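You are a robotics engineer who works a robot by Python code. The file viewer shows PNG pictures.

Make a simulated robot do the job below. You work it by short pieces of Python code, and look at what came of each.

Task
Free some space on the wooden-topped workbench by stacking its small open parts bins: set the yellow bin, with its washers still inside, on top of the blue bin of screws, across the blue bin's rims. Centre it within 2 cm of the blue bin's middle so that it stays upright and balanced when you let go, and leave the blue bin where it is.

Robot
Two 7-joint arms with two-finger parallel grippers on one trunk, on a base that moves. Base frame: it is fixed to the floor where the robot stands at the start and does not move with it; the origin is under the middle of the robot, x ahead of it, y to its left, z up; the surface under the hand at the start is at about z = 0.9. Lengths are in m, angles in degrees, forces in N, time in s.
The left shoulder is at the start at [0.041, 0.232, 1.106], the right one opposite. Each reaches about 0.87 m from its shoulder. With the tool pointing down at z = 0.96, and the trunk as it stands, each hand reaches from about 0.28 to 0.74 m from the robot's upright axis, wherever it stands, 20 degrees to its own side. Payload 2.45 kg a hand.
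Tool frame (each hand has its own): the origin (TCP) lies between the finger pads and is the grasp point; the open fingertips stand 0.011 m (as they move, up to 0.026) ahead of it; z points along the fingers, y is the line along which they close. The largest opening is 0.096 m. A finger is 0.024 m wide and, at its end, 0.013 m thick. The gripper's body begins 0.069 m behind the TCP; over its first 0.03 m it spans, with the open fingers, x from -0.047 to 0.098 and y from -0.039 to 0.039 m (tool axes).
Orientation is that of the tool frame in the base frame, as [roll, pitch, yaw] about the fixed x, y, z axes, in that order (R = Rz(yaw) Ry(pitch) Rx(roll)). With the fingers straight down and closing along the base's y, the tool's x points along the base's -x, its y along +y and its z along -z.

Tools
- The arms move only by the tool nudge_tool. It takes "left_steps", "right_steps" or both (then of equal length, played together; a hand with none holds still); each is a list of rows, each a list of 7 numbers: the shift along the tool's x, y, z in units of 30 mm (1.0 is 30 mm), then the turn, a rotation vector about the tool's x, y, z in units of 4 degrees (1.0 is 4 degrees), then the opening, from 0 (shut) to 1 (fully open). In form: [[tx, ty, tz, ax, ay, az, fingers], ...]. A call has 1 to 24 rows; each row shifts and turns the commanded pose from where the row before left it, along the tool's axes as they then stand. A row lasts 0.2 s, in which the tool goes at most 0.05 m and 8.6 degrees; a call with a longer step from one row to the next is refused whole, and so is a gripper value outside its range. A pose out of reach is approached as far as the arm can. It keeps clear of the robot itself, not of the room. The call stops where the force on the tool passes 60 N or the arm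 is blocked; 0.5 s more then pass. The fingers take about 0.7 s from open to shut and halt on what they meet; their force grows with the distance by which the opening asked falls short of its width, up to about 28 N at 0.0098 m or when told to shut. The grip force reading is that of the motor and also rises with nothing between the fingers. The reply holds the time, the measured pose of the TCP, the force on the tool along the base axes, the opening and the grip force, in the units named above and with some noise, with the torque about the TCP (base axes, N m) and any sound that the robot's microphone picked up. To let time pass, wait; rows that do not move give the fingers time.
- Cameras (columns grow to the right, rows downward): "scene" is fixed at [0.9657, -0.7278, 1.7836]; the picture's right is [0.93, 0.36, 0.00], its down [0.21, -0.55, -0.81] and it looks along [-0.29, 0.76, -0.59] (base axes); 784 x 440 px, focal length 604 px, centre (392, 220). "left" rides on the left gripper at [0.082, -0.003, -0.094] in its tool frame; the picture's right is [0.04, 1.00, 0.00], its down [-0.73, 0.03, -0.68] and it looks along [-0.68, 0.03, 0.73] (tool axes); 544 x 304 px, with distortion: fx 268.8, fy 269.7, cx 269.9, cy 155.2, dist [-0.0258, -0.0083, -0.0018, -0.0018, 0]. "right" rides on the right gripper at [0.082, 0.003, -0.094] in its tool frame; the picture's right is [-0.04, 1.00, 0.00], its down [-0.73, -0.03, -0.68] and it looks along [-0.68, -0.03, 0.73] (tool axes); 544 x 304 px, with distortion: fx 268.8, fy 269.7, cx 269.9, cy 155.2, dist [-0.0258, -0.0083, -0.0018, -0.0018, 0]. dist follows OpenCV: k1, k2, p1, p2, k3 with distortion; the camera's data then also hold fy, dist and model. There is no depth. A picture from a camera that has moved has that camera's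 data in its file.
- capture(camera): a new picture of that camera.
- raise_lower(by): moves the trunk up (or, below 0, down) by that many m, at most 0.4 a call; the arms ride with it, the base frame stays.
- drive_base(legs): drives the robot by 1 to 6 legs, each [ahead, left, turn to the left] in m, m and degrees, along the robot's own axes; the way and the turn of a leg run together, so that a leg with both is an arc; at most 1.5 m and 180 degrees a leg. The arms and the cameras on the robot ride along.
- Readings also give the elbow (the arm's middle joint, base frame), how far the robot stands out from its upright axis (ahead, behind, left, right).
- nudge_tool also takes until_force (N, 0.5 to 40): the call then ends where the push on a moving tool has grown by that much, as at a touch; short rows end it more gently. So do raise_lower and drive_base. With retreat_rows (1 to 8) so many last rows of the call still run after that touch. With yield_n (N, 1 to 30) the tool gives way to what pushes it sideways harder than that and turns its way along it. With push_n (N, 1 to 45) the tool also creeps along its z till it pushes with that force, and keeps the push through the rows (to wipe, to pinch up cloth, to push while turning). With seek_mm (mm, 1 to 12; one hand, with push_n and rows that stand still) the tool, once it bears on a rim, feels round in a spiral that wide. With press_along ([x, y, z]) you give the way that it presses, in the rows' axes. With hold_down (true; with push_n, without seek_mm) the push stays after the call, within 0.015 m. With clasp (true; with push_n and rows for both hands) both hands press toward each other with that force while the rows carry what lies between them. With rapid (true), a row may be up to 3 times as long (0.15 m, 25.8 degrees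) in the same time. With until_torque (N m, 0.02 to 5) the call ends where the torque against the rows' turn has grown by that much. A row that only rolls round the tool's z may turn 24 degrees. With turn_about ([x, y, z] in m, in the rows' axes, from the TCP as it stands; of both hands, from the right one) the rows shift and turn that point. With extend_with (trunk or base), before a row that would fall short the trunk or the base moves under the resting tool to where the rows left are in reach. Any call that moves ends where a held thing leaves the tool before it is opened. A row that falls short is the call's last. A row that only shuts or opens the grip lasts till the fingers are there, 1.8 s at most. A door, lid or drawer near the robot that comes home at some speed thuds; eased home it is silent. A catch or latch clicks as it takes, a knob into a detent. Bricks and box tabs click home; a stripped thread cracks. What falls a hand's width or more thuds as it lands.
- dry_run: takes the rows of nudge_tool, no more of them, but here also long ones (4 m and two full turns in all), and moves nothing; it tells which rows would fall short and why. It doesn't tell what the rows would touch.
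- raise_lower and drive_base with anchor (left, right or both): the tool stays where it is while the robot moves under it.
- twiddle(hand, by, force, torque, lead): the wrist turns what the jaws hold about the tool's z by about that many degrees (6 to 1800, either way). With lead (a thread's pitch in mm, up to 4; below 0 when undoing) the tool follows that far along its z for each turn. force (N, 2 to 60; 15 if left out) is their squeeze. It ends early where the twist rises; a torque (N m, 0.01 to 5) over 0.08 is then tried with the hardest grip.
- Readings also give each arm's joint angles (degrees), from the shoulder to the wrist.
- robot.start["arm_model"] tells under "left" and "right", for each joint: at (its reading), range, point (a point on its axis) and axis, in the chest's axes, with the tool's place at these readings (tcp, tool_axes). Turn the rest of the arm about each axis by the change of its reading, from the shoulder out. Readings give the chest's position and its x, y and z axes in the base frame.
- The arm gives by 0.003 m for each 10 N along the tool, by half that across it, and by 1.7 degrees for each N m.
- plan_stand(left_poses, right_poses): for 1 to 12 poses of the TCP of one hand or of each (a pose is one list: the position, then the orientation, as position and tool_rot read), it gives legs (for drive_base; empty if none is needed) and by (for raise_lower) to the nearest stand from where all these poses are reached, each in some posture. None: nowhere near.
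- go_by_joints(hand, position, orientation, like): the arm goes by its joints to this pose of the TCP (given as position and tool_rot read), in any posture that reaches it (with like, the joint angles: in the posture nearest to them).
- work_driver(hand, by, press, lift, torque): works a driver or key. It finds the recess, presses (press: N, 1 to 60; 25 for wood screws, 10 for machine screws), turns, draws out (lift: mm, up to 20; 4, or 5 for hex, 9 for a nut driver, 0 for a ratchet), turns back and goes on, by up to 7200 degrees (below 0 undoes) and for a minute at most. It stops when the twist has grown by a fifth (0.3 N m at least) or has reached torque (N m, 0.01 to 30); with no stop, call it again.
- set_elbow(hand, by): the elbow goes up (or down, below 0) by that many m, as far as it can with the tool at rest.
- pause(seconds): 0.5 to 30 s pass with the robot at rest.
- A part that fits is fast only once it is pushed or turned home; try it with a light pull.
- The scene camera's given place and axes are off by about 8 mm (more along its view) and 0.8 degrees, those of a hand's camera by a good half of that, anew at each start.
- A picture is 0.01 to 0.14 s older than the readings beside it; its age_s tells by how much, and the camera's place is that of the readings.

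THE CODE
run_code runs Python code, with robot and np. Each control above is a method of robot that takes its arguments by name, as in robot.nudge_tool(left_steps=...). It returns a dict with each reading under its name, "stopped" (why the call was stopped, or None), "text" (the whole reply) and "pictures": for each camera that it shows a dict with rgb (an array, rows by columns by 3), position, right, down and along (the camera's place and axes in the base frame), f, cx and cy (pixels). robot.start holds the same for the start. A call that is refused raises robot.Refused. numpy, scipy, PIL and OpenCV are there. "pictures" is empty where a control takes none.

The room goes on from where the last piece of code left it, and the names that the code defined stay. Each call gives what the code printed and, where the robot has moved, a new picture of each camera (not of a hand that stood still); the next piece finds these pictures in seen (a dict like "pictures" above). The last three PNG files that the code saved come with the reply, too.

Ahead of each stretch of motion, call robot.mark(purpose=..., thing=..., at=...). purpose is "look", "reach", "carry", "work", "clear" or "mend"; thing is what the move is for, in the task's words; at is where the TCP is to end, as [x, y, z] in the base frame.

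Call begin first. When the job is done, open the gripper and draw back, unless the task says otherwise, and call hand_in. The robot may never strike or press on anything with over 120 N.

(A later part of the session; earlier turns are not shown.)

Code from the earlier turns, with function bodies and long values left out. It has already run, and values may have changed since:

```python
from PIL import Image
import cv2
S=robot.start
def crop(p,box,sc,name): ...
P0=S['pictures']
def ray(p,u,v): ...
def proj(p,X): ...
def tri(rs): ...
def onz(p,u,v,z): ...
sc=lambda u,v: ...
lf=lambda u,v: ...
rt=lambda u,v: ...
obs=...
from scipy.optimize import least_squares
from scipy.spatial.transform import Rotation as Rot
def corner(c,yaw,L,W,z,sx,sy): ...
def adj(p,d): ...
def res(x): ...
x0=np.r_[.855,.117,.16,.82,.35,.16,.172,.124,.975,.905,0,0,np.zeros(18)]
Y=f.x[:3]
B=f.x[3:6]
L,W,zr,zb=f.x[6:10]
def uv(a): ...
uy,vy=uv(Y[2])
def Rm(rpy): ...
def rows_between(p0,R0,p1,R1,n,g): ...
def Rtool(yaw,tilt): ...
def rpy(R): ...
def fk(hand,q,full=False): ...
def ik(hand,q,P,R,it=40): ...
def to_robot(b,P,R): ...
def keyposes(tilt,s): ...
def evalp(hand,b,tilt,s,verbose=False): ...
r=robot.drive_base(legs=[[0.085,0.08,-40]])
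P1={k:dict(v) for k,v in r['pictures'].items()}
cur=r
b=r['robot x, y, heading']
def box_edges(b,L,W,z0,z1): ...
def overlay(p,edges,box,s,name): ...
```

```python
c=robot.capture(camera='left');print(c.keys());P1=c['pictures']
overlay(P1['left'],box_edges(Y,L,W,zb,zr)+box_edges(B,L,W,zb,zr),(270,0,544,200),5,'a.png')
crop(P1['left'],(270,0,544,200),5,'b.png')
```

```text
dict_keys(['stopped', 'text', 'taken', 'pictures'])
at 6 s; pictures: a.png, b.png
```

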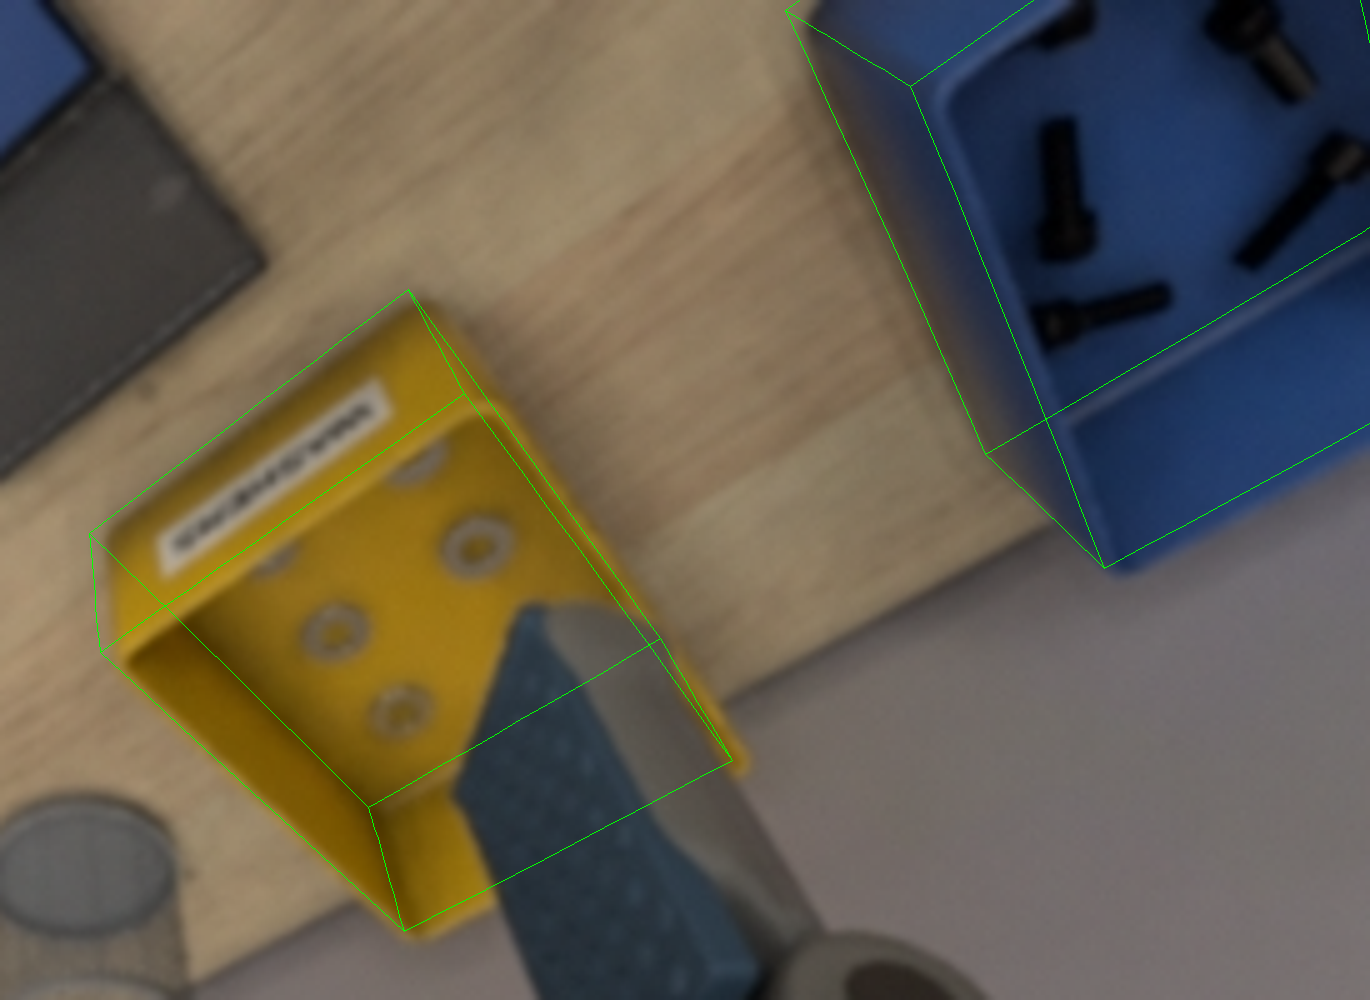

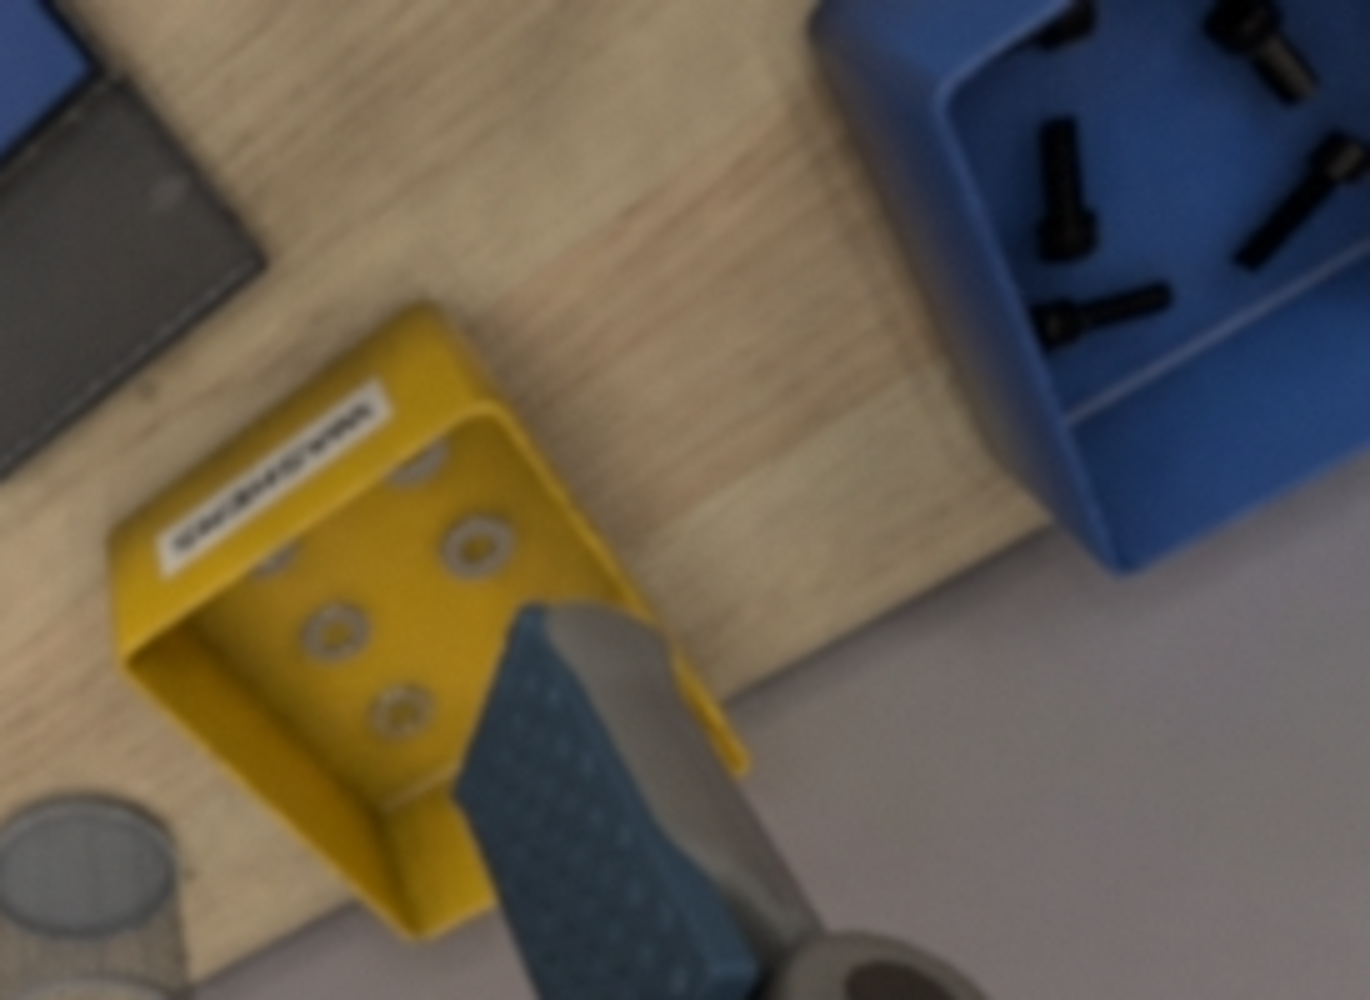

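```python
cmdP=np.array(cur['left_position']);cmdR=Rm(cur['left_tool_rot']);cmdG=1.0
def make_rows(poses,gs):
    rows=[];p,R=cmdP.copy(),cmdR.copy()
    for (P,Rn),g in zip(poses,gs):
        rows.append([*(R.T@(P-p)/0.03),*(np.degrees(Rot.from_matrix(R.T@Rn).as_rotvec())/4),float(g)]);p,R=P,Rn
    return rows
def play(poses,gs,**kw):
    global cmdP,cmdR,cmdG,cur
    rows=make_rows(poses,gs)
    r=robot.nudge_tool(left_steps=rows,**kw);cur=r
    if r['stopped']: cmdP=np.array(r['left_position']);cmdR=Rm(r['left_tool_rot'])
    else: cmdP,cmdR=poses[-1][0].copy(),poses[-1][1].copy()
    cmdG=gs[-1]
    print('\n'.join(l for l in r['text'].split('\n') if not l.startswith(('right','chest','stands'))))
    return r
def ease(t):return 0.5-0.5*np.cos(np.pi*t)
def slerp(R0,R1,s):return R0@Rot.from_rotvec(Rot.from_matrix(R0.T@R1).as_rotvec()*s).as_matrix()
def bez(ctrl,s):
    c=[np.array(x,float) for x in ctrl]
    while len(c)>1:c=[a*(1-s)+b*s for a,b in zip(c[:-1],c[1:])]
    return c[0]
g=np.r_[Y[:2],zr]+vy*(W/2+0.003)
pre=g+[0,0,0.06]-0.015*uy;Rg=Rtool(Y[2],0)
n=11;ss=[ease((i+1)/n) for i in range(n)]
poses=[(bez([cmdP,pre+[-0.04,-0.005,0.08],pre],s),slerp(cmdR,Rg,s)) for s in ss]
gs=[1-0.55*s for s in ss]
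print(np.round(make_rows(poses,gs),2))
robot.mark(purpose="reach",thing="yellow bin",at=pre.tolist())
r=play(poses,gs)
```

```text
[[-0.13  0.2   0.12 -0.   -0.   -0.23  0.99]
 [-0.37  0.56  0.34 -0.   -0.   -0.67  0.96]
 [-0.59  0.8   0.53 -0.   -0.   -1.05  0.91]
 [-0.76  0.87  0.67 -0.   -0.01 -1.35  0.84]
 [-0.85  0.79  0.76 -0.01 -0.01 -1.54  0.76]
 [-0.84  0.6   0.79 -0.01 -0.01 -1.6   0.69]
 [-0.72  0.38  0.75 -0.01 -0.01 -1.54  0.61]
 [-0.54  0.19  0.65 -0.   -0.01 -1.35  0.54]
 [-0.35  0.07  0.5  -0.   -0.   -1.05  0.49]
 [-0.18  0.01  0.32 -0.   -0.   -0.67  0.46]
 [-0.06 -0.    0.11 -0.   -0.   -0.23  0.45]]
clock: 9.8
left_position: [0.8378, 0.1782, 1.035]
left_tool_rot: [-180.0, 0.2, -170.7]
left_ft_force: [-0.2, -0.8, -0.3]
left_ft_torque: [-0.01, 0.03, 0.03]
left_finger_gap: 0.043
left_finger_force: 0.2
left_joint angles: [-32.8, 129.7, 22.0, 66.9, 126.9, -82.2, 40.4]
left_elbow: [0.5465, 0.3225, 1.2661]
left joints allow a turn about the tool's z of: [210.0, -140.0]
trunk travel left (down, up): [-0.275, 0.292]
robot x, y, heading: [0.0909, 0.0489, -35.7]
stops so far: 1
at 10 s; pictures: scene, left
```

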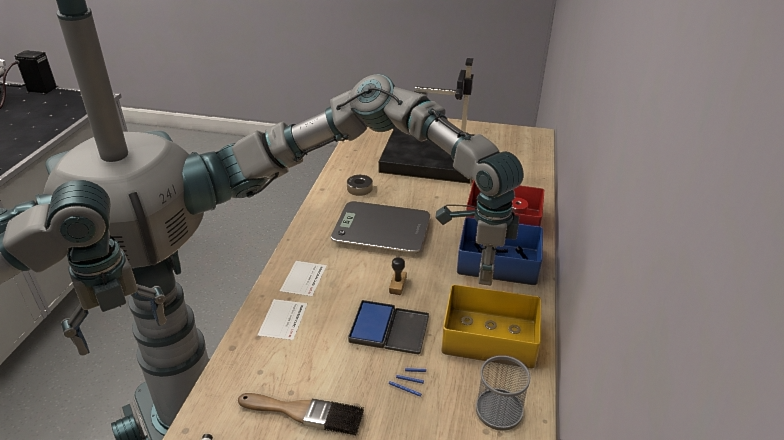

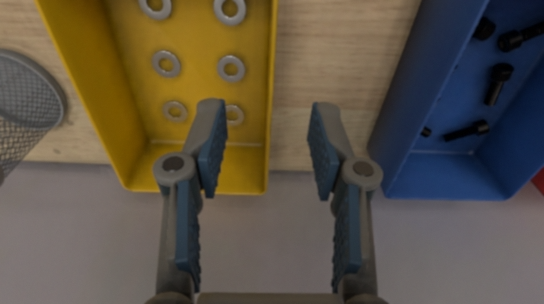

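```python
P2={k:dict(v) for k,v in seen.items()}
print({a:b for a,b in P2['left'].items() if a!='rgb'})
overlay(P2['left'],box_edges(Y,L,W,zb,zr)+box_edges(B,L,W,zb,zr),(0,0,544,304),3,'a.png')
crop(P2['left'],(100,100,300,220),7,'b.png');crop(P2['left'],(344,100,544,220),7,'c.png')
print(cmdP,proj(P2['left'],np.array(cur['left_position'])))
```

```text
{'position': array([0.7551, 0.1621, 1.1267]), 'right': array([-0.203 ,  0.9792, -0.0022]), 'down': array([0.7153, 0.1497, 0.6825]), 'along': array([ 0.6687,  0.137 , -0.7308]), 'f': 268.8, 'cx': 269.9, 'cy': 155.2, 'fy': 269.7, 'dist': array([-0.0258, -0.0083, -0.0018, -0.0018,  0.    ]), 'model': 'radial', 'age_s': 0.051}
[0.83812314 0.17842313 1.03168028] [[268.12707722 152.99112526]]
at 10 s; pictures: a.png, b.png, c.png
```

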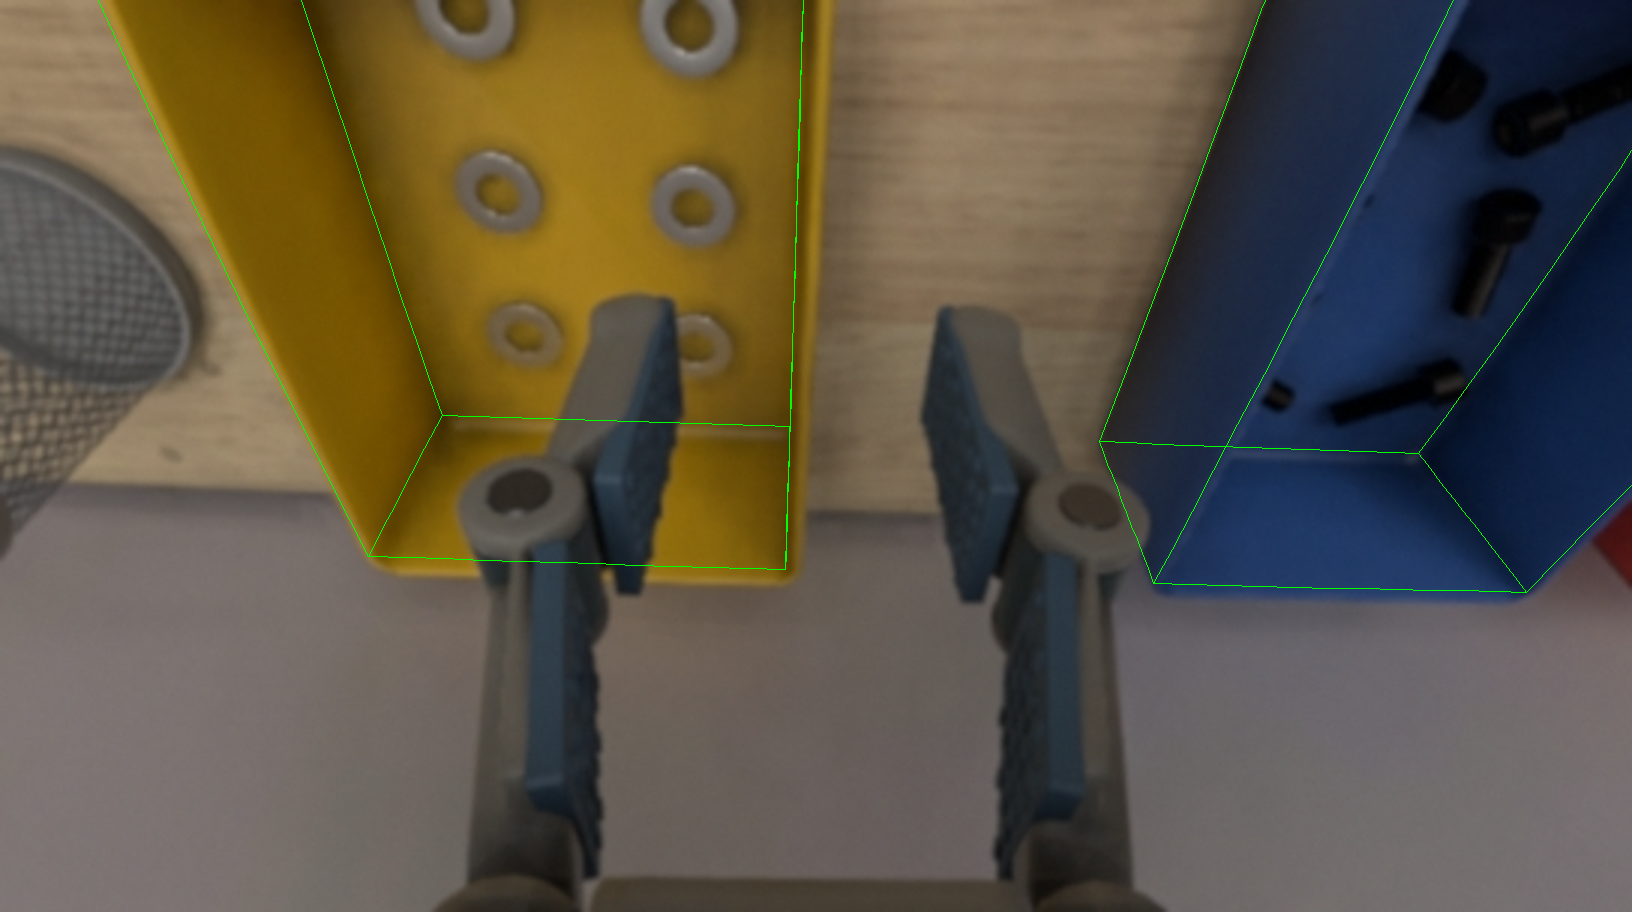

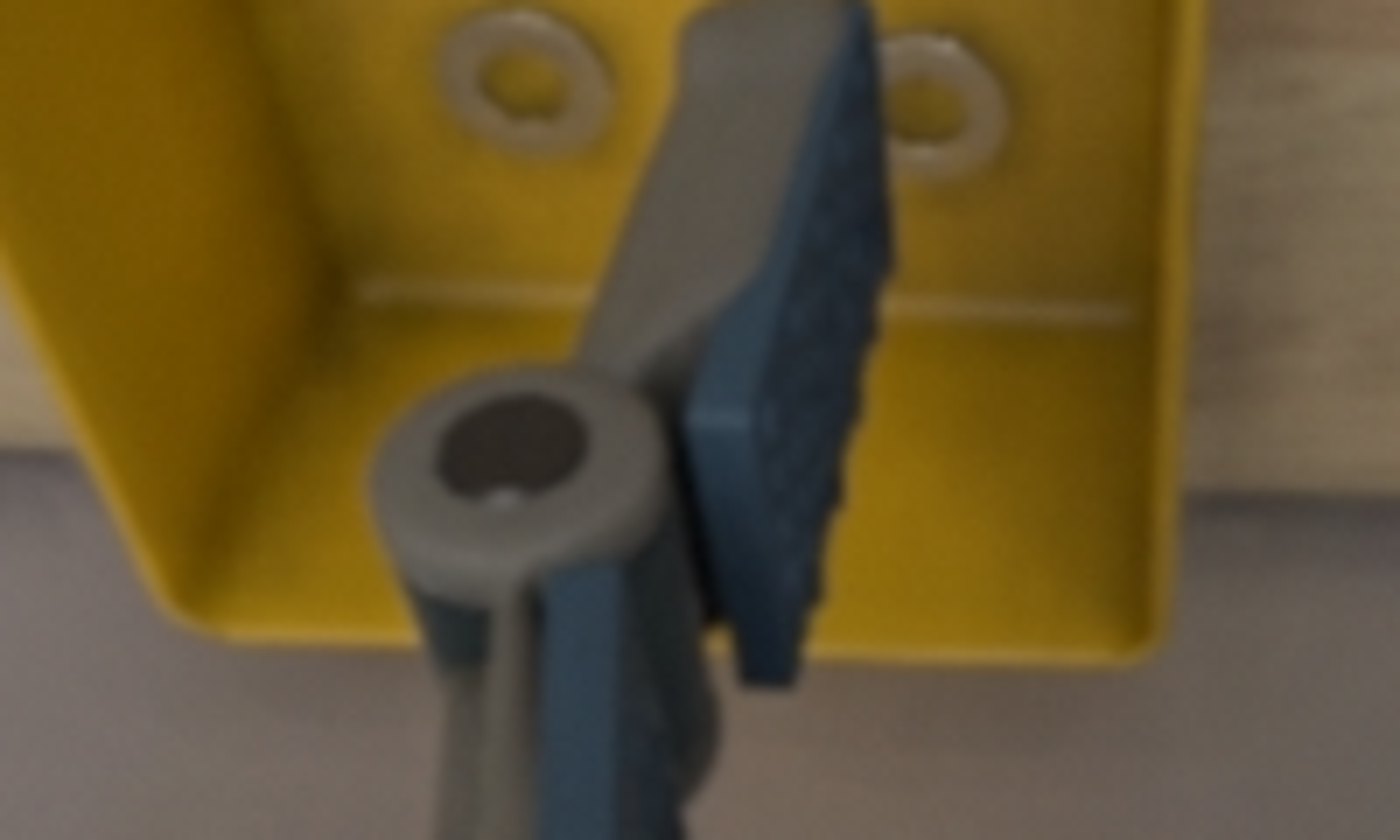

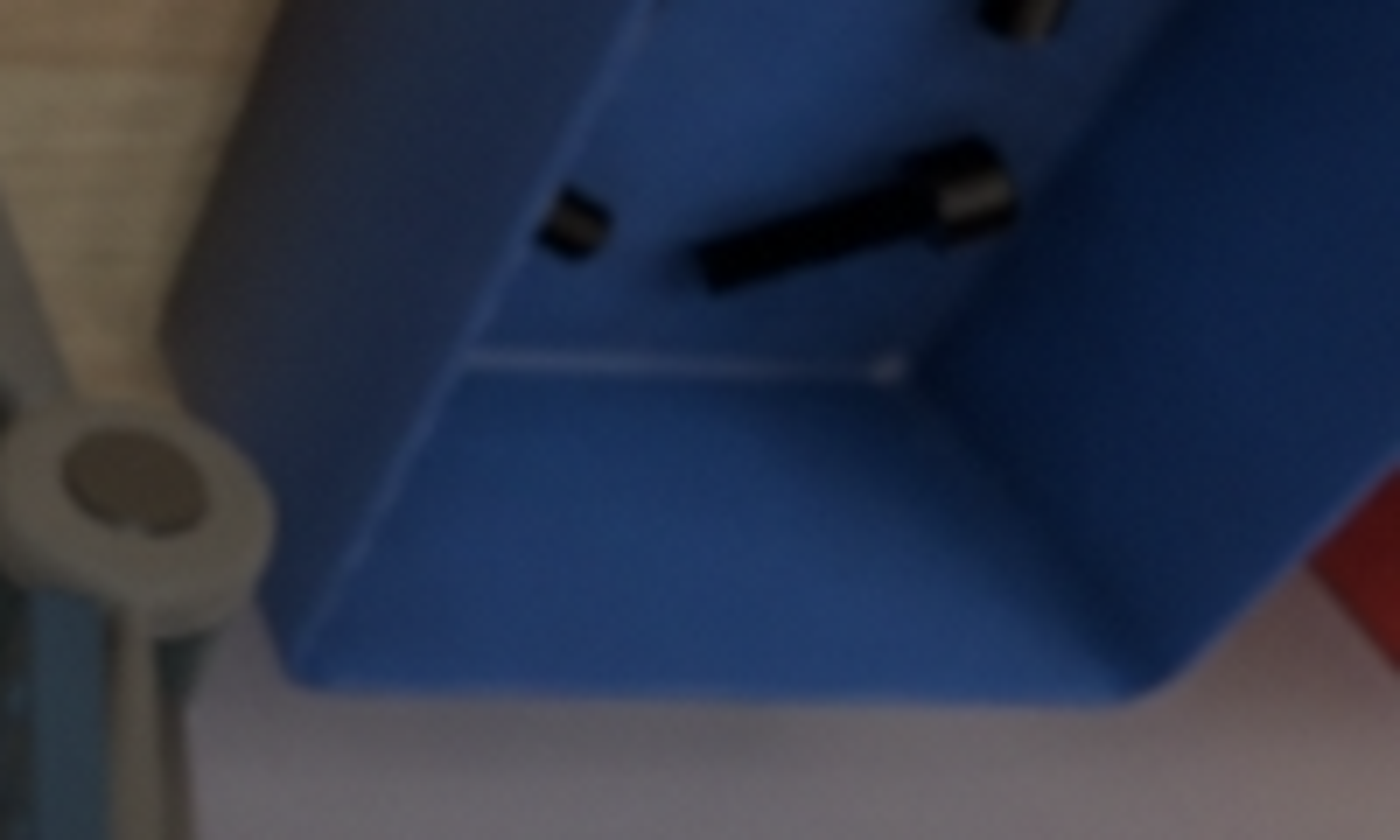

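```python
views={'scene':(P0['scene'],0),'left':(P0['left'],1),'right':(P0['right'],2),'l1':(P1['left'],1),'l2':(P2['left'],1)}
l1=lambda u,v:('l1',270+u/5-.5,v/5-.5)
l2b=lambda u,v:('l2',100+u/7-.5,100+v/7-.5)
l2c=lambda u,v:('l2',344+u/7-.5,100+v/7-.5)
ob={k:list(v) for k,v in obs.items()}
for k,o in {'Y--':l1(118,660),'Y-+':l1(492,402),'Y++':l1(748,770),'Y+-':l1(415,940),'Yb--':l1(105,535),'Yb-+':l1(428,298),'B--':l1(938,92),'B+-':l1(1120,575),'Bb--':l1(805,25)}.items():ob[k].append(o)
ob['Y+-'].append(l2b(181,635));ob['Y++'].append(l2b(1160,661));ob['B+-'].append(l2c(285,682));ob['B++'].append(l2c(1135,703))
lines=[('Y-+','Y++','l2',824/3-.5,0),('Y--','Y+-','l2',104/3-.5,0),('B--','B+-','l2',1462/3-.5,0)]
def adjc(p,d):
    M=np.stack([p['right'],p['down'],p['along']],1);q=dict(p)
    q['position']=p['position']+M@d[:3];M2=M@Rot.from_rotvec(d[3:]).as_matrix()
    q['right'],q['down'],q['along']=M2.T;return q
def pt(x,k):
    b=x[0:3] if k[0]=='Y' else x[3:6];s=[1 if ch=='+' else -1 for ch in k[-2:]];bt='b' in k
    return corner(b[:2],b[2],x[6]-(x[10] if bt else 0),x[7]-(x[10] if bt else 0),x[9] if bt else x[8],*s)
def res2(x):
    cams={c:adjc(p,x[12+6*i:18+6*i]) for c,(p,i) in views.items()};r=[]
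    for k,o in ob.items():
        for c,u,v in o: r+=list((proj(cams[c],pt(x,k))[0]-[u,v])/(1.3 if 'b' in k else 0.7))
    for a,b_,c,u,v in lines:
        o,d=ray(cams[c],u,v);A,Bq=pt(x,a),pt(x,b_);nrm=np.cross(A-o,Bq-o);r.append(d@nrm/np.linalg.norm(nrm)*269/0.7)
    for i,(sp,sr) in enumerate([(.008,.8),(.004,.4),(.004,.4)]):
        r+=list(x[12+6*i:15+6*i]/sp*1.5)+list(x[15+6*i:18+6*i]/np.radians(sr)*1.5)
    r+=[x[10]/0.01,x[11]];return np.array(r)
f=least_squares(res2,x0,loss='soft_l1');print(f.x[:12].round(4),np.degrees(f.x[[2,5]]),f.cost);print(f.x[12:].reshape(3,6).round(4));print(np.abs(res2(f.x)).max())
fx=f.x.copy();Y=fx[:3];B=fx[3:6];L,W,zr,zb=fx[6:10];uy,vy=uv(Y[2]);ub,vb=uv(B[2]);H=zr-zb
g=np.r_[Y[:2],zr]+vy*W/2;print('rim mid',g,'offset from TCP along u,v',(g-cur['left_position'])@uy,(g-cur['left_position'])@vy,H)
print(proj(adjc(P2['left'],fx[18:24]),np.array(cur['left_position'])))
```

```text
[0.8716 0.1188 0.1574 0.8351 0.355  0.1521 0.1753 0.1257 0.9703 0.9039
 0.0011 0.    ] [9.01710089 8.7129157 ] 20.46419857656743
[[ 0.0101  0.0023 -0.0094  0.0001  0.0075 -0.0064]
 [-0.0022  0.0006  0.0014 -0.001   0.0028  0.0021]
 [ 0.0018  0.0019  0.0011 -0.0013 -0.0024  0.0009]]
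5.057184967190958
rim mid [0.86171644 0.18089348 0.97031749] offset from TCP along u,v 0.02404301999289939 -0.0010882136603570921 0.06640298309979775
[[272.14778463 151.41461008]]
at 10 s; pictures: none, as the robot has not moved
```

```python
G=np.r_[Y[:2],zr-0.016]+vy*(W/2+0.0005);Rg=Rtool(Y[2],0)
n=7;ss=[ease((i+1)/n) for i in range(n)]
poses=[(bez([cmdP,G+[0,0,0.045],G],s),slerp(cmdR,Rg,s)) for s in ss]
gs=[0.45-0.15*s for s in ss]
poses+=[(G,Rg)]*3;gs+=[0,0,0]
robot.mark(purpose="reach",thing="yellow bin",at=G.tolist())
r=play(poses,gs);print(G)
```

```text
clock: 12.6
left_position: [0.8622, 0.1805, 0.9576]
left_tool_rot: [179.7, -0.1, -171.1]
left_ft_force: [0.6, -0.1, 0.7]
left_mean force: [0.33, -0.75, 0.66]
left_ft_torque: [0.0, -0.1, 0.0]
left_finger_gap: 0.0033
left_finger_force: 25.9
left_joint angles: [-44.4, 129.4, 24.0, 62.3, 127.6, -75.3, 36.9]
left_elbow: [0.568, 0.3052, 1.231]
left joints allow a turn about the tool's z of: [210.0, -150.0]
trunk travel left (down, up): [-0.275, 0.292]
robot x, y, heading: [0.0909, 0.0489, -35.7]
stops so far: 1
[0.86163808 0.1813873  0.95431749]
at 13 s; pictures: scene, left
```

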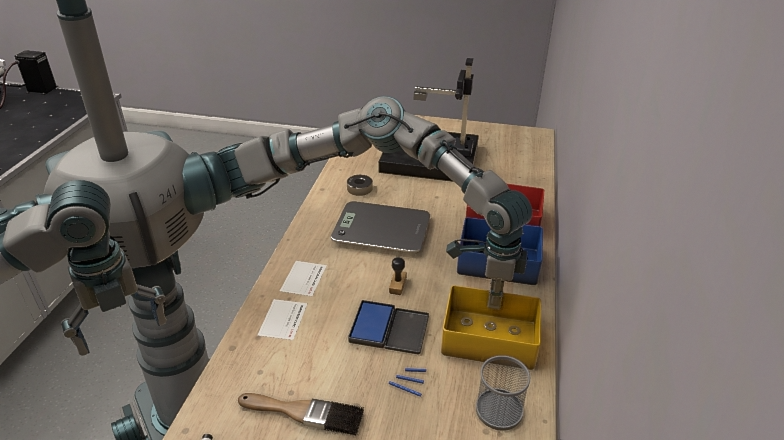

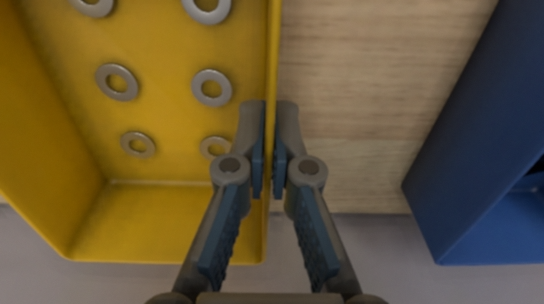

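```python
P3={k:dict(v) for k,v in seen.items()};grasp=cur
off=np.array(cur['left_position'])-cmdP
top=G+[0,0,0.105]-0.025*uy
n=8;ss=[ease((i+1)/n) for i in range(n)]
poses=[(bez([cmdP,G+[0,0,0.06],top],s),Rg) for s in ss]+[(top,Rg)]*2
robot.mark(purpose="carry",thing="yellow bin",at=(top+off).tolist())
r=play(poses,[0]*len(poses))
```

```text
clock: 14.7
left_position: [0.8358, 0.1774, 1.0627]
left_tool_rot: [179.6, -0.1, -171.2]
left_ft_force: [0.9, 0.3, -2.9]
left_mean force: [0.05, -0.14, -1.58]
left_ft_torque: [0.14, 0.04, 0.0]
left_finger_gap: 0.0033
left_finger_force: 25.8
left_joint angles: [-32.1, 131.3, 22.7, 64.1, 127.8, -86.0, 39.0]
left_elbow: [0.5439, 0.3167, 1.2743]
left joints allow a turn about the tool's z of: [210.0, -140.0]
trunk travel left (down, up): [-0.275, 0.292]
robot x, y, heading: [0.0909, 0.0489, -35.7]
stops so far: 1
at 15 s; pictures: scene, left
```

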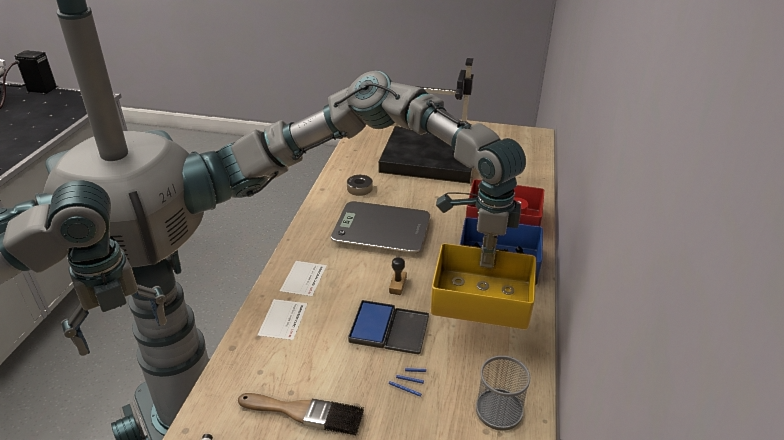

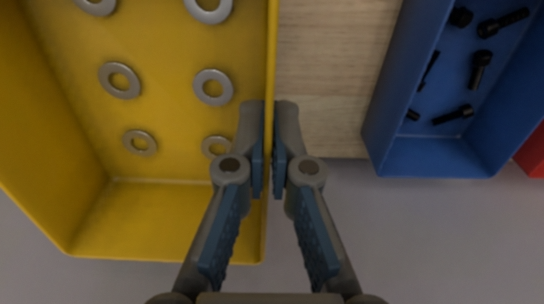

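```python
P4={k:dict(v) for k,v in seen.items()};lifted=cur
cT=Rg.T@(np.r_[Y[:2],0]-np.r_[grasp['left_position'][:2],0])   # bin centre in the tool frame
Rp=Rtool(B[2]+np.pi/2,0)
c0=cmdP+cmdR@cT
zc=G[2]+H      # commanded height at nominal contact
c1=np.r_[B[:2],zc+0.024]
n=18;ss=[ease((i+1)/n) for i in range(n)]
poses=[]
for s in ss:
    R=slerp(cmdR,Rp,s);c=bez([c0,c0+0.06*vy-0.015*uy+[0,0,.005],c1-0.06*vb-0.02*ub+[0,0,.018],c1],s);poses.append((c-R@cT,R))
poses+=[poses[-1]]*2
print(cT,poses[-1][0],robot.dry_run(left_steps=make_rows(poses,[0]*len(poses)))['text'])
robot.mark(purpose="carry",thing="yellow bin",at=(poses[-1][0]+off).tolist())
r=play(poses,[0]*len(poses))
```

```text
[ 4.15912472e-04 -6.24036118e-02 -7.64223834e-18] [0.77336878 0.34600145 1.04472048] every row is in reach
clock: 18.8
left_position: [0.7731, 0.3453, 1.0478]
left_tool_rot: [-179.6, 0.3, -81.2]
left_ft_force: [-0.1, 0.3, -1.8]
left_mean force: [0.1, -0.02, -1.9]
left_ft_torque: [0.0, 0.13, -0.02]
left_finger_gap: 0.0033
left_finger_force: 25.4
left_joint angles: [5.2, 122.2, -14.3, 80.9, 123.9, -82.2, 119.2]
left_elbow: [0.4592, 0.4293, 1.2825]
left joints allow a turn about the tool's z of: [300.0, -70.0]
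trunk travel left (down, up): [-0.275, 0.292]
robot x, y, heading: [0.0909, 0.0489, -35.7]
stops so far: 1
at 19 s; pictures: scene, left
```

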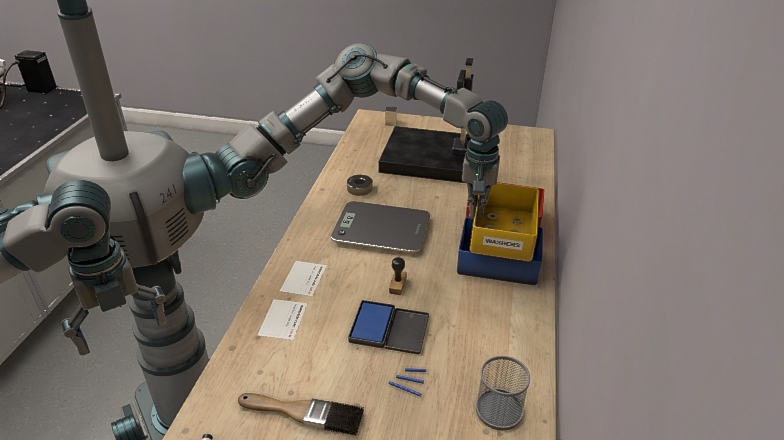

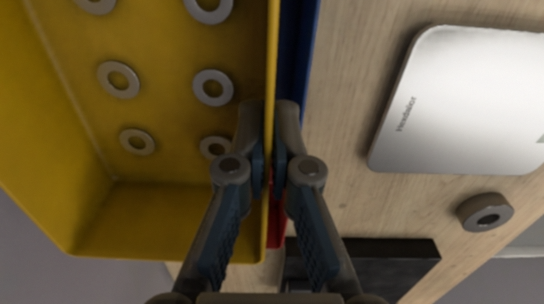

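```python
P5={k:dict(v) for k,v in seen.items()};hover=cur
Pm=np.array(cur['left_position']);Rmm=Rm(cur['left_tool_rot']);Rg_m=Rm(grasp['left_tool_rot']);Pg_m=np.array(grasp['left_position'])
def carried(e,Pm,Rmm):return tuple(Pm+Rmm@Rg_m.T@(x-Pg_m) for x in e)
Ye=[carried(e,Pm,Rmm) for e in box_edges(Y,L,W,zb,zr)]
scam=adjc(P5['scene'],fx[12:18]);lcam=adjc(P5['left'],fx[18:24])
overlay(scam,Ye+box_edges(B,L,W,zb,zr),(440,165,570,300),8,'a.png')
crop(P5['scene'],(440,165,570,300),8,'b.png')
overlay(lcam,Ye+box_edges(B,L,W,zb,zr),(0,0,544,304),3,'c.png')
print(np.mean([e[0] for e in Ye[:4]],0),B)
```

```text
[0.83540068 0.35502805 0.99488019] [0.83511524 0.35504346 0.15206907]
at 19 s; pictures: a.png, b.png, c.png
```

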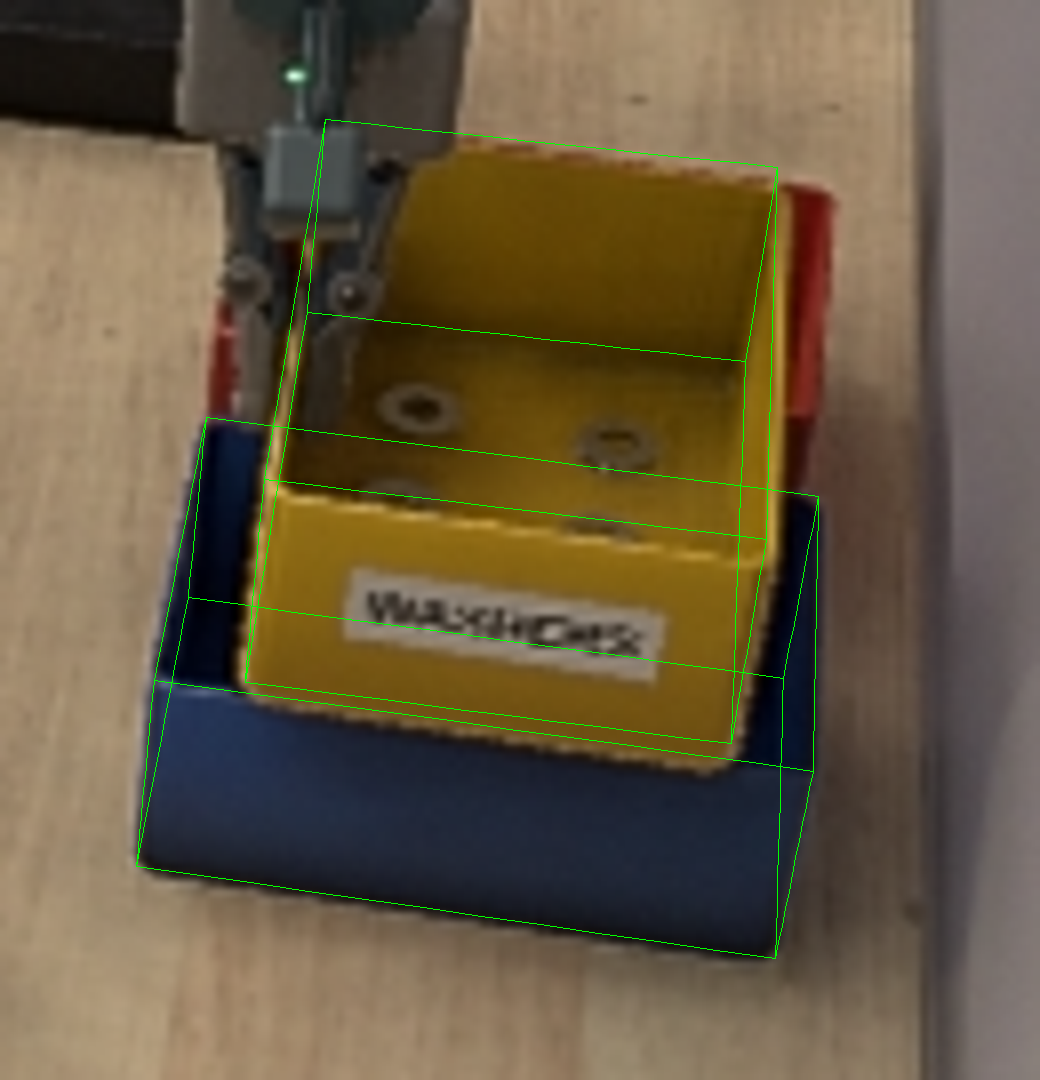

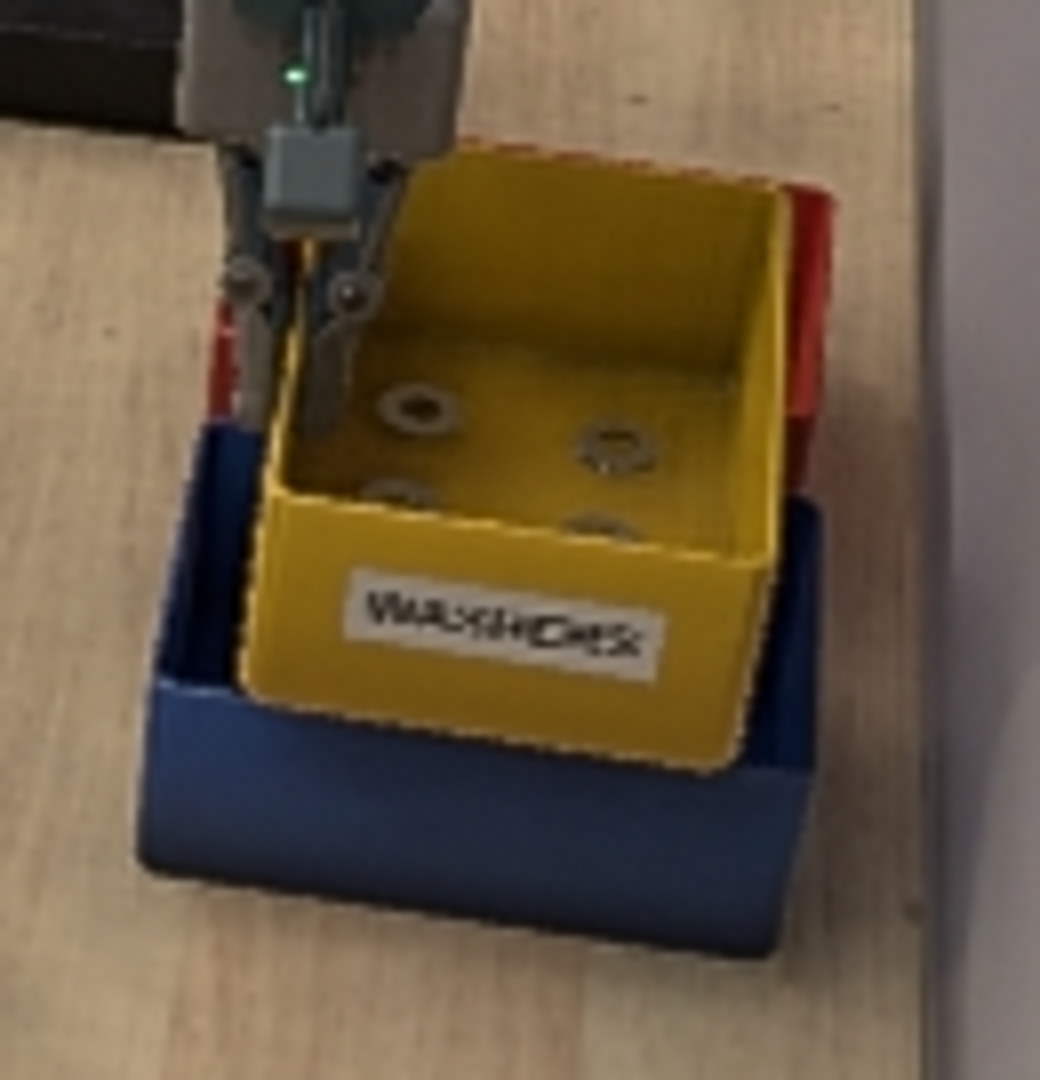

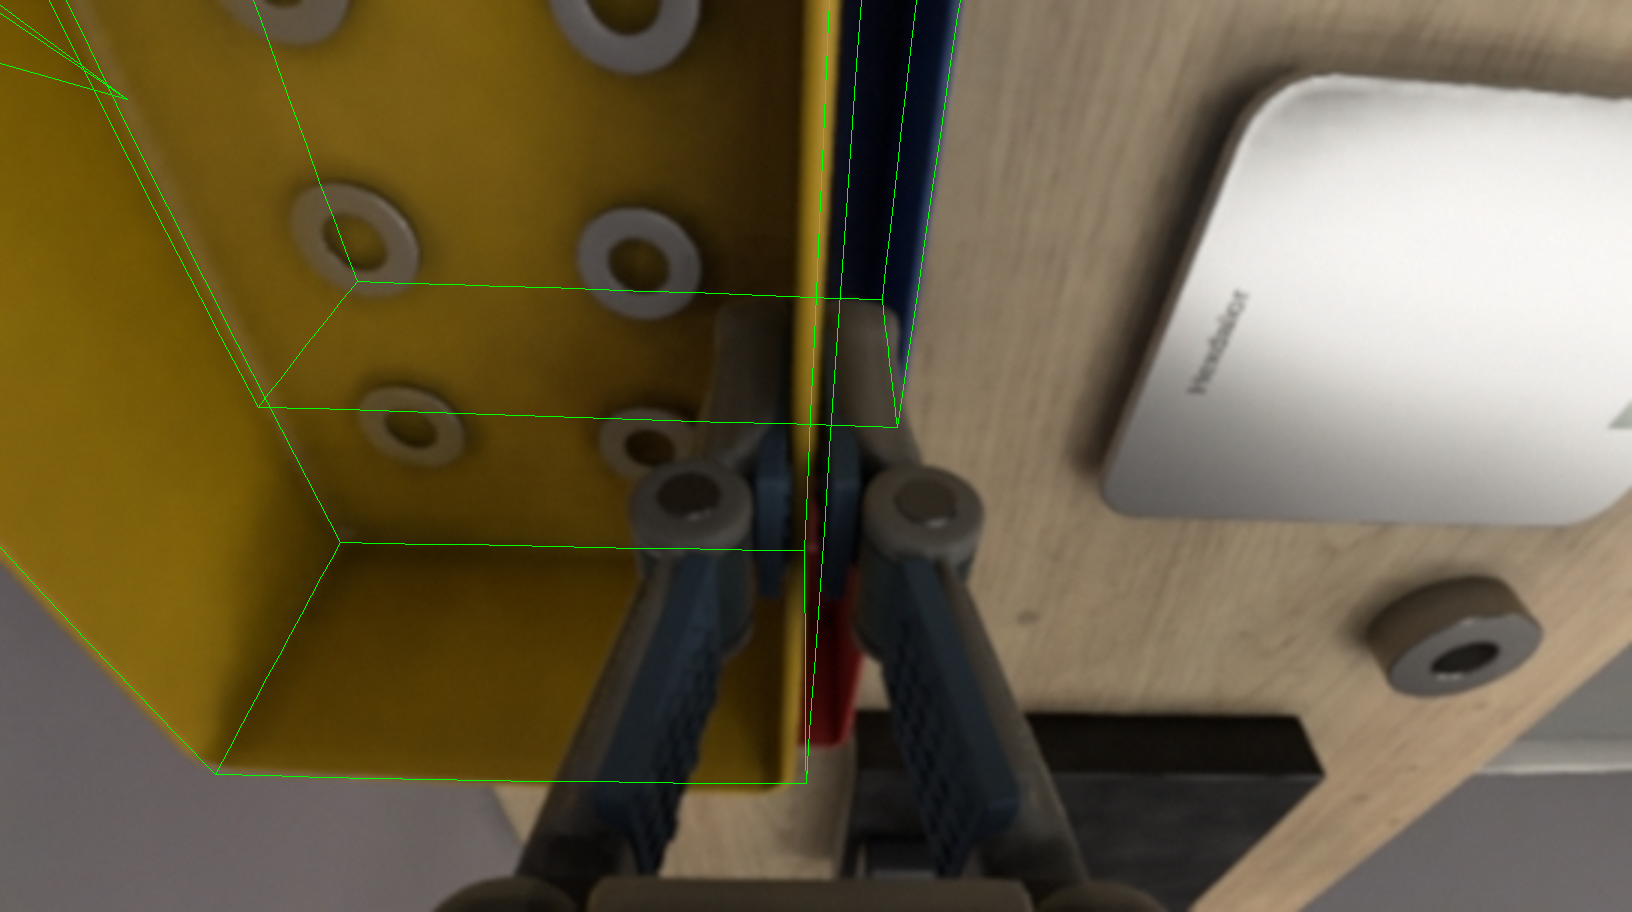

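```python
dz=np.cumsum([.003,.005,.005,.004,.002]+[.0015]*9)
p0=cmdP.copy()
poses=[(p0+[0,0,-d]+0.003*vb*min(1,d/0.015),Rp) for d in dz]
robot.mark(purpose="carry",thing="yellow bin",at=(p0+off+0.003*vb+[0,0,-0.024]).tolist())
r=play(poses,[0]*len(poses),until_force=3.0)
```

```text
clock: 20.9
left_position: [0.7706, 0.348, 1.0282]
left_tool_rot: [-179.5, 0.1, -81.2]
left_ft_force: [0.9, -1.2, -0.9]
left_ft_torque: [-0.1, -0.03, -0.01]
left_finger_gap: 0.0033
left_finger_force: 25.9
left_joint angles: [6.3, 120.7, -16.3, 82.7, 122.4, -79.9, 119.8]
left_elbow: [0.4598, 0.4354, 1.2747]
left joints allow a turn about the tool's z of: [300.0, -70.0]
trunk travel left (down, up): [-0.275, 0.291]
robot x, y, heading: [0.0909, 0.0489, -35.7]
stops so far: 1
stopped in row 8 (left hand): the force on the tool changed by as much as was asked; the commanded pose now lies on the row's line, as far along as the tool got
at 21 s; pictures: scene, left
```

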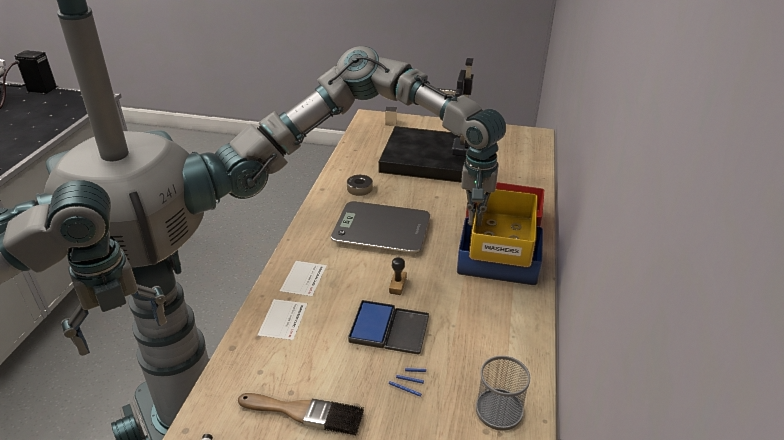

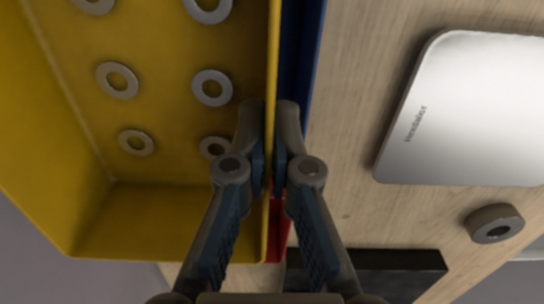

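```python
p0=cmdP.copy();R0=cmdR.copy()
poses=[(p0+[0,0,-d],R0) for d in(.0009,.0018,.0025,.0025,.0025,.0025)]
robot.mark(purpose="carry",thing="yellow bin",at=(p0+[0,0,-0.0025]).tolist())
r=play(poses,[0]*len(poses),until_force=8.0)
```

```text
clock: 22.4
left_position: [0.7709, 0.3481, 1.0279]
left_tool_rot: [-179.9, -0.1, -81.3]
left_ft_force: [0.2, -0.1, 4.5]
left_mean force: [0.7, -0.1, 3.53]
left_ft_torque: [0.0, -0.02, -0.01]
left_finger_gap: 0.0033
left_finger_force: 25.3
left_joint angles: [5.7, 120.4, -15.8, 81.9, 122.7, -80.4, 119.3]
left_elbow: [0.4635, 0.4363, 1.2718]
left joints allow a turn about the tool's z of: [300.0, -70.0]
trunk travel left (down, up): [-0.275, 0.291]
robot x, y, heading: [0.0909, 0.0489, -35.7]
stops so far: 1
at 22 s; pictures: scene
```

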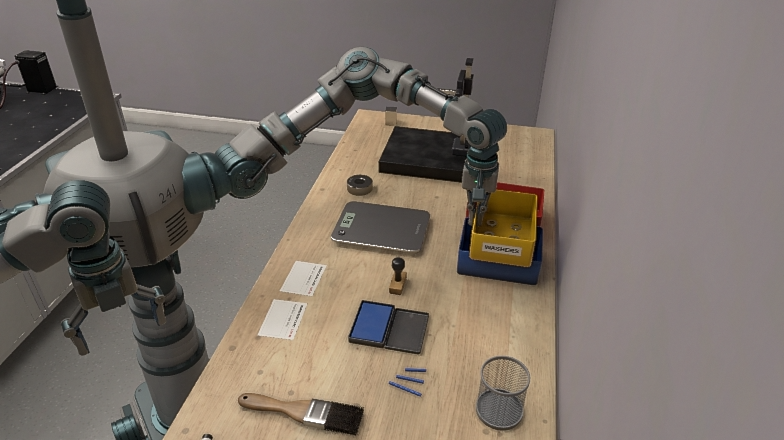

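```python
p0=cmdP.copy();R0=cmdR.copy()
end=p0+[0,0,0.125]-0.14*ub
poses=[(p0,R0)]*3;gs=[0.15,0.3,0.4]
n=11
for i in range(n):
    s=ease((i+1)/n);P=bez([p0,p0+[0,0,0.08],p0+[0,0,0.125],p0+[0,0,0.125]-0.03*ub,end],s)
    poses.append((P,R0));gs.append(0.4+0.6*np.clip((s-0.45)/0.45,0,1))
print(np.round([np.r_[p-p0,g_] for (p,_),g_ in zip(poses,gs)],3))
d=robot.dry_run(left_steps=make_rows(poses,gs))['text'];print(d)
if d.startswith('every row'):
    robot.mark(purpose="clear",thing="yellow bin",at=end.tolist())
    r=play(poses,gs)
```

```text
[[ 0.     0.     0.     0.15 ]
 [ 0.     0.     0.     0.3  ]
 [ 0.     0.     0.     0.4  ]
 [-0.    -0.     0.006  0.4  ]
 [-0.    -0.     0.024  0.4  ]
 [-0.001 -0.     0.049  0.4  ]
 [-0.003 -0.     0.075  0.4  ]
 [-0.01  -0.002  0.097  0.4  ]
 [-0.024 -0.004  0.113  0.562]
 [-0.047 -0.007  0.121  0.744]
 [-0.076 -0.012  0.124  0.903]
 [-0.107 -0.016  0.125  1.   ]
 [-0.13  -0.02   0.125  1.   ]
 [-0.138 -0.021  0.125  1.   ]]
every row is in reach
clock: 26.9
left_position: [0.6341, 0.3278, 1.1533]
left_tool_rot: [-179.8, 0.2, -81.3]
left_ft_force: [-0.4, 0.2, 0.5]
left_ft_torque: [-0.06, 0.0, -0.03]
left_finger_gap: 0.0955
left_finger_force: 0.1
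left_joint angles: [33.6, 134.3, -22.4, 102.8, 129.7, -92.6, 128.6]
left_elbow: [0.3448, 0.4643, 1.3253]
left joints allow a turn about the tool's z of: [310.0, -50.0]
trunk travel left (down, up): [-0.275, 0.291]
robot x, y, heading: [0.0909, 0.0489, -35.7]
stops so far: 1
at 27 s; pictures: scene, left
```

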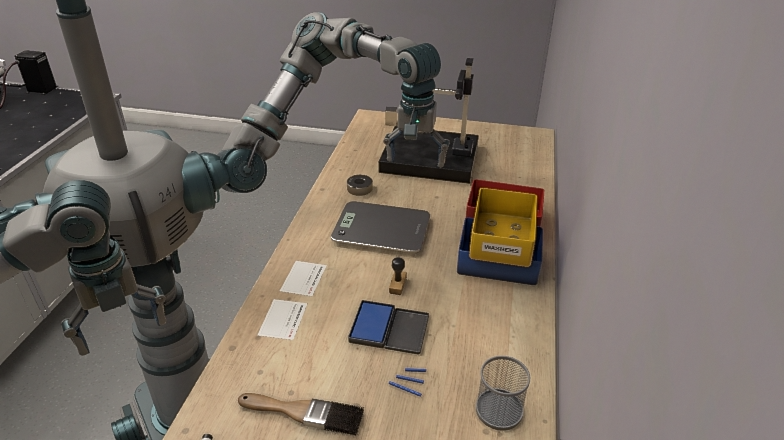

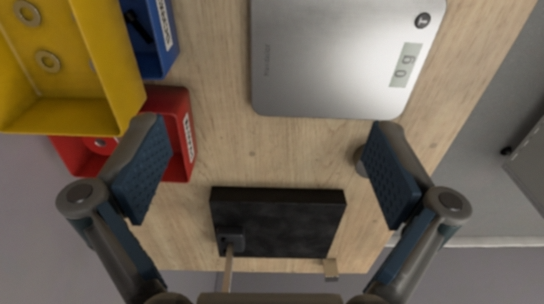

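```python
P6={k:dict(v) for k,v in seen.items()}
scam=adjc(P6['scene'],fx[12:18]);lcam=adjc(P6['left'],fx[18:24])
ideal=box_edges([B[0],B[1],B[2]+np.pi/2],L,W,zr,zr+H)
overlay(scam,ideal+box_edges(B,L,W,zb,zr),(440,165,570,300),8,'a.png')
overlay(lcam,ideal+box_edges(B,L,W,zb,zr),(0,0,220,200),5,'b.png')
d=np.abs(cv2.GaussianBlur(P6['scene']['rgb'].astype(np.float32),(3,3),0)-cv2.GaussianBlur(P0['scene']['rgb'].astype(np.float32),(3,3),0)).max(2)
Image.fromarray(np.clip(d*4,0,255).astype(np.uint8)).resize((1568,880)).save('c.png')
```

```text
at 27 s; pictures: a.png, b.png, c.png
```

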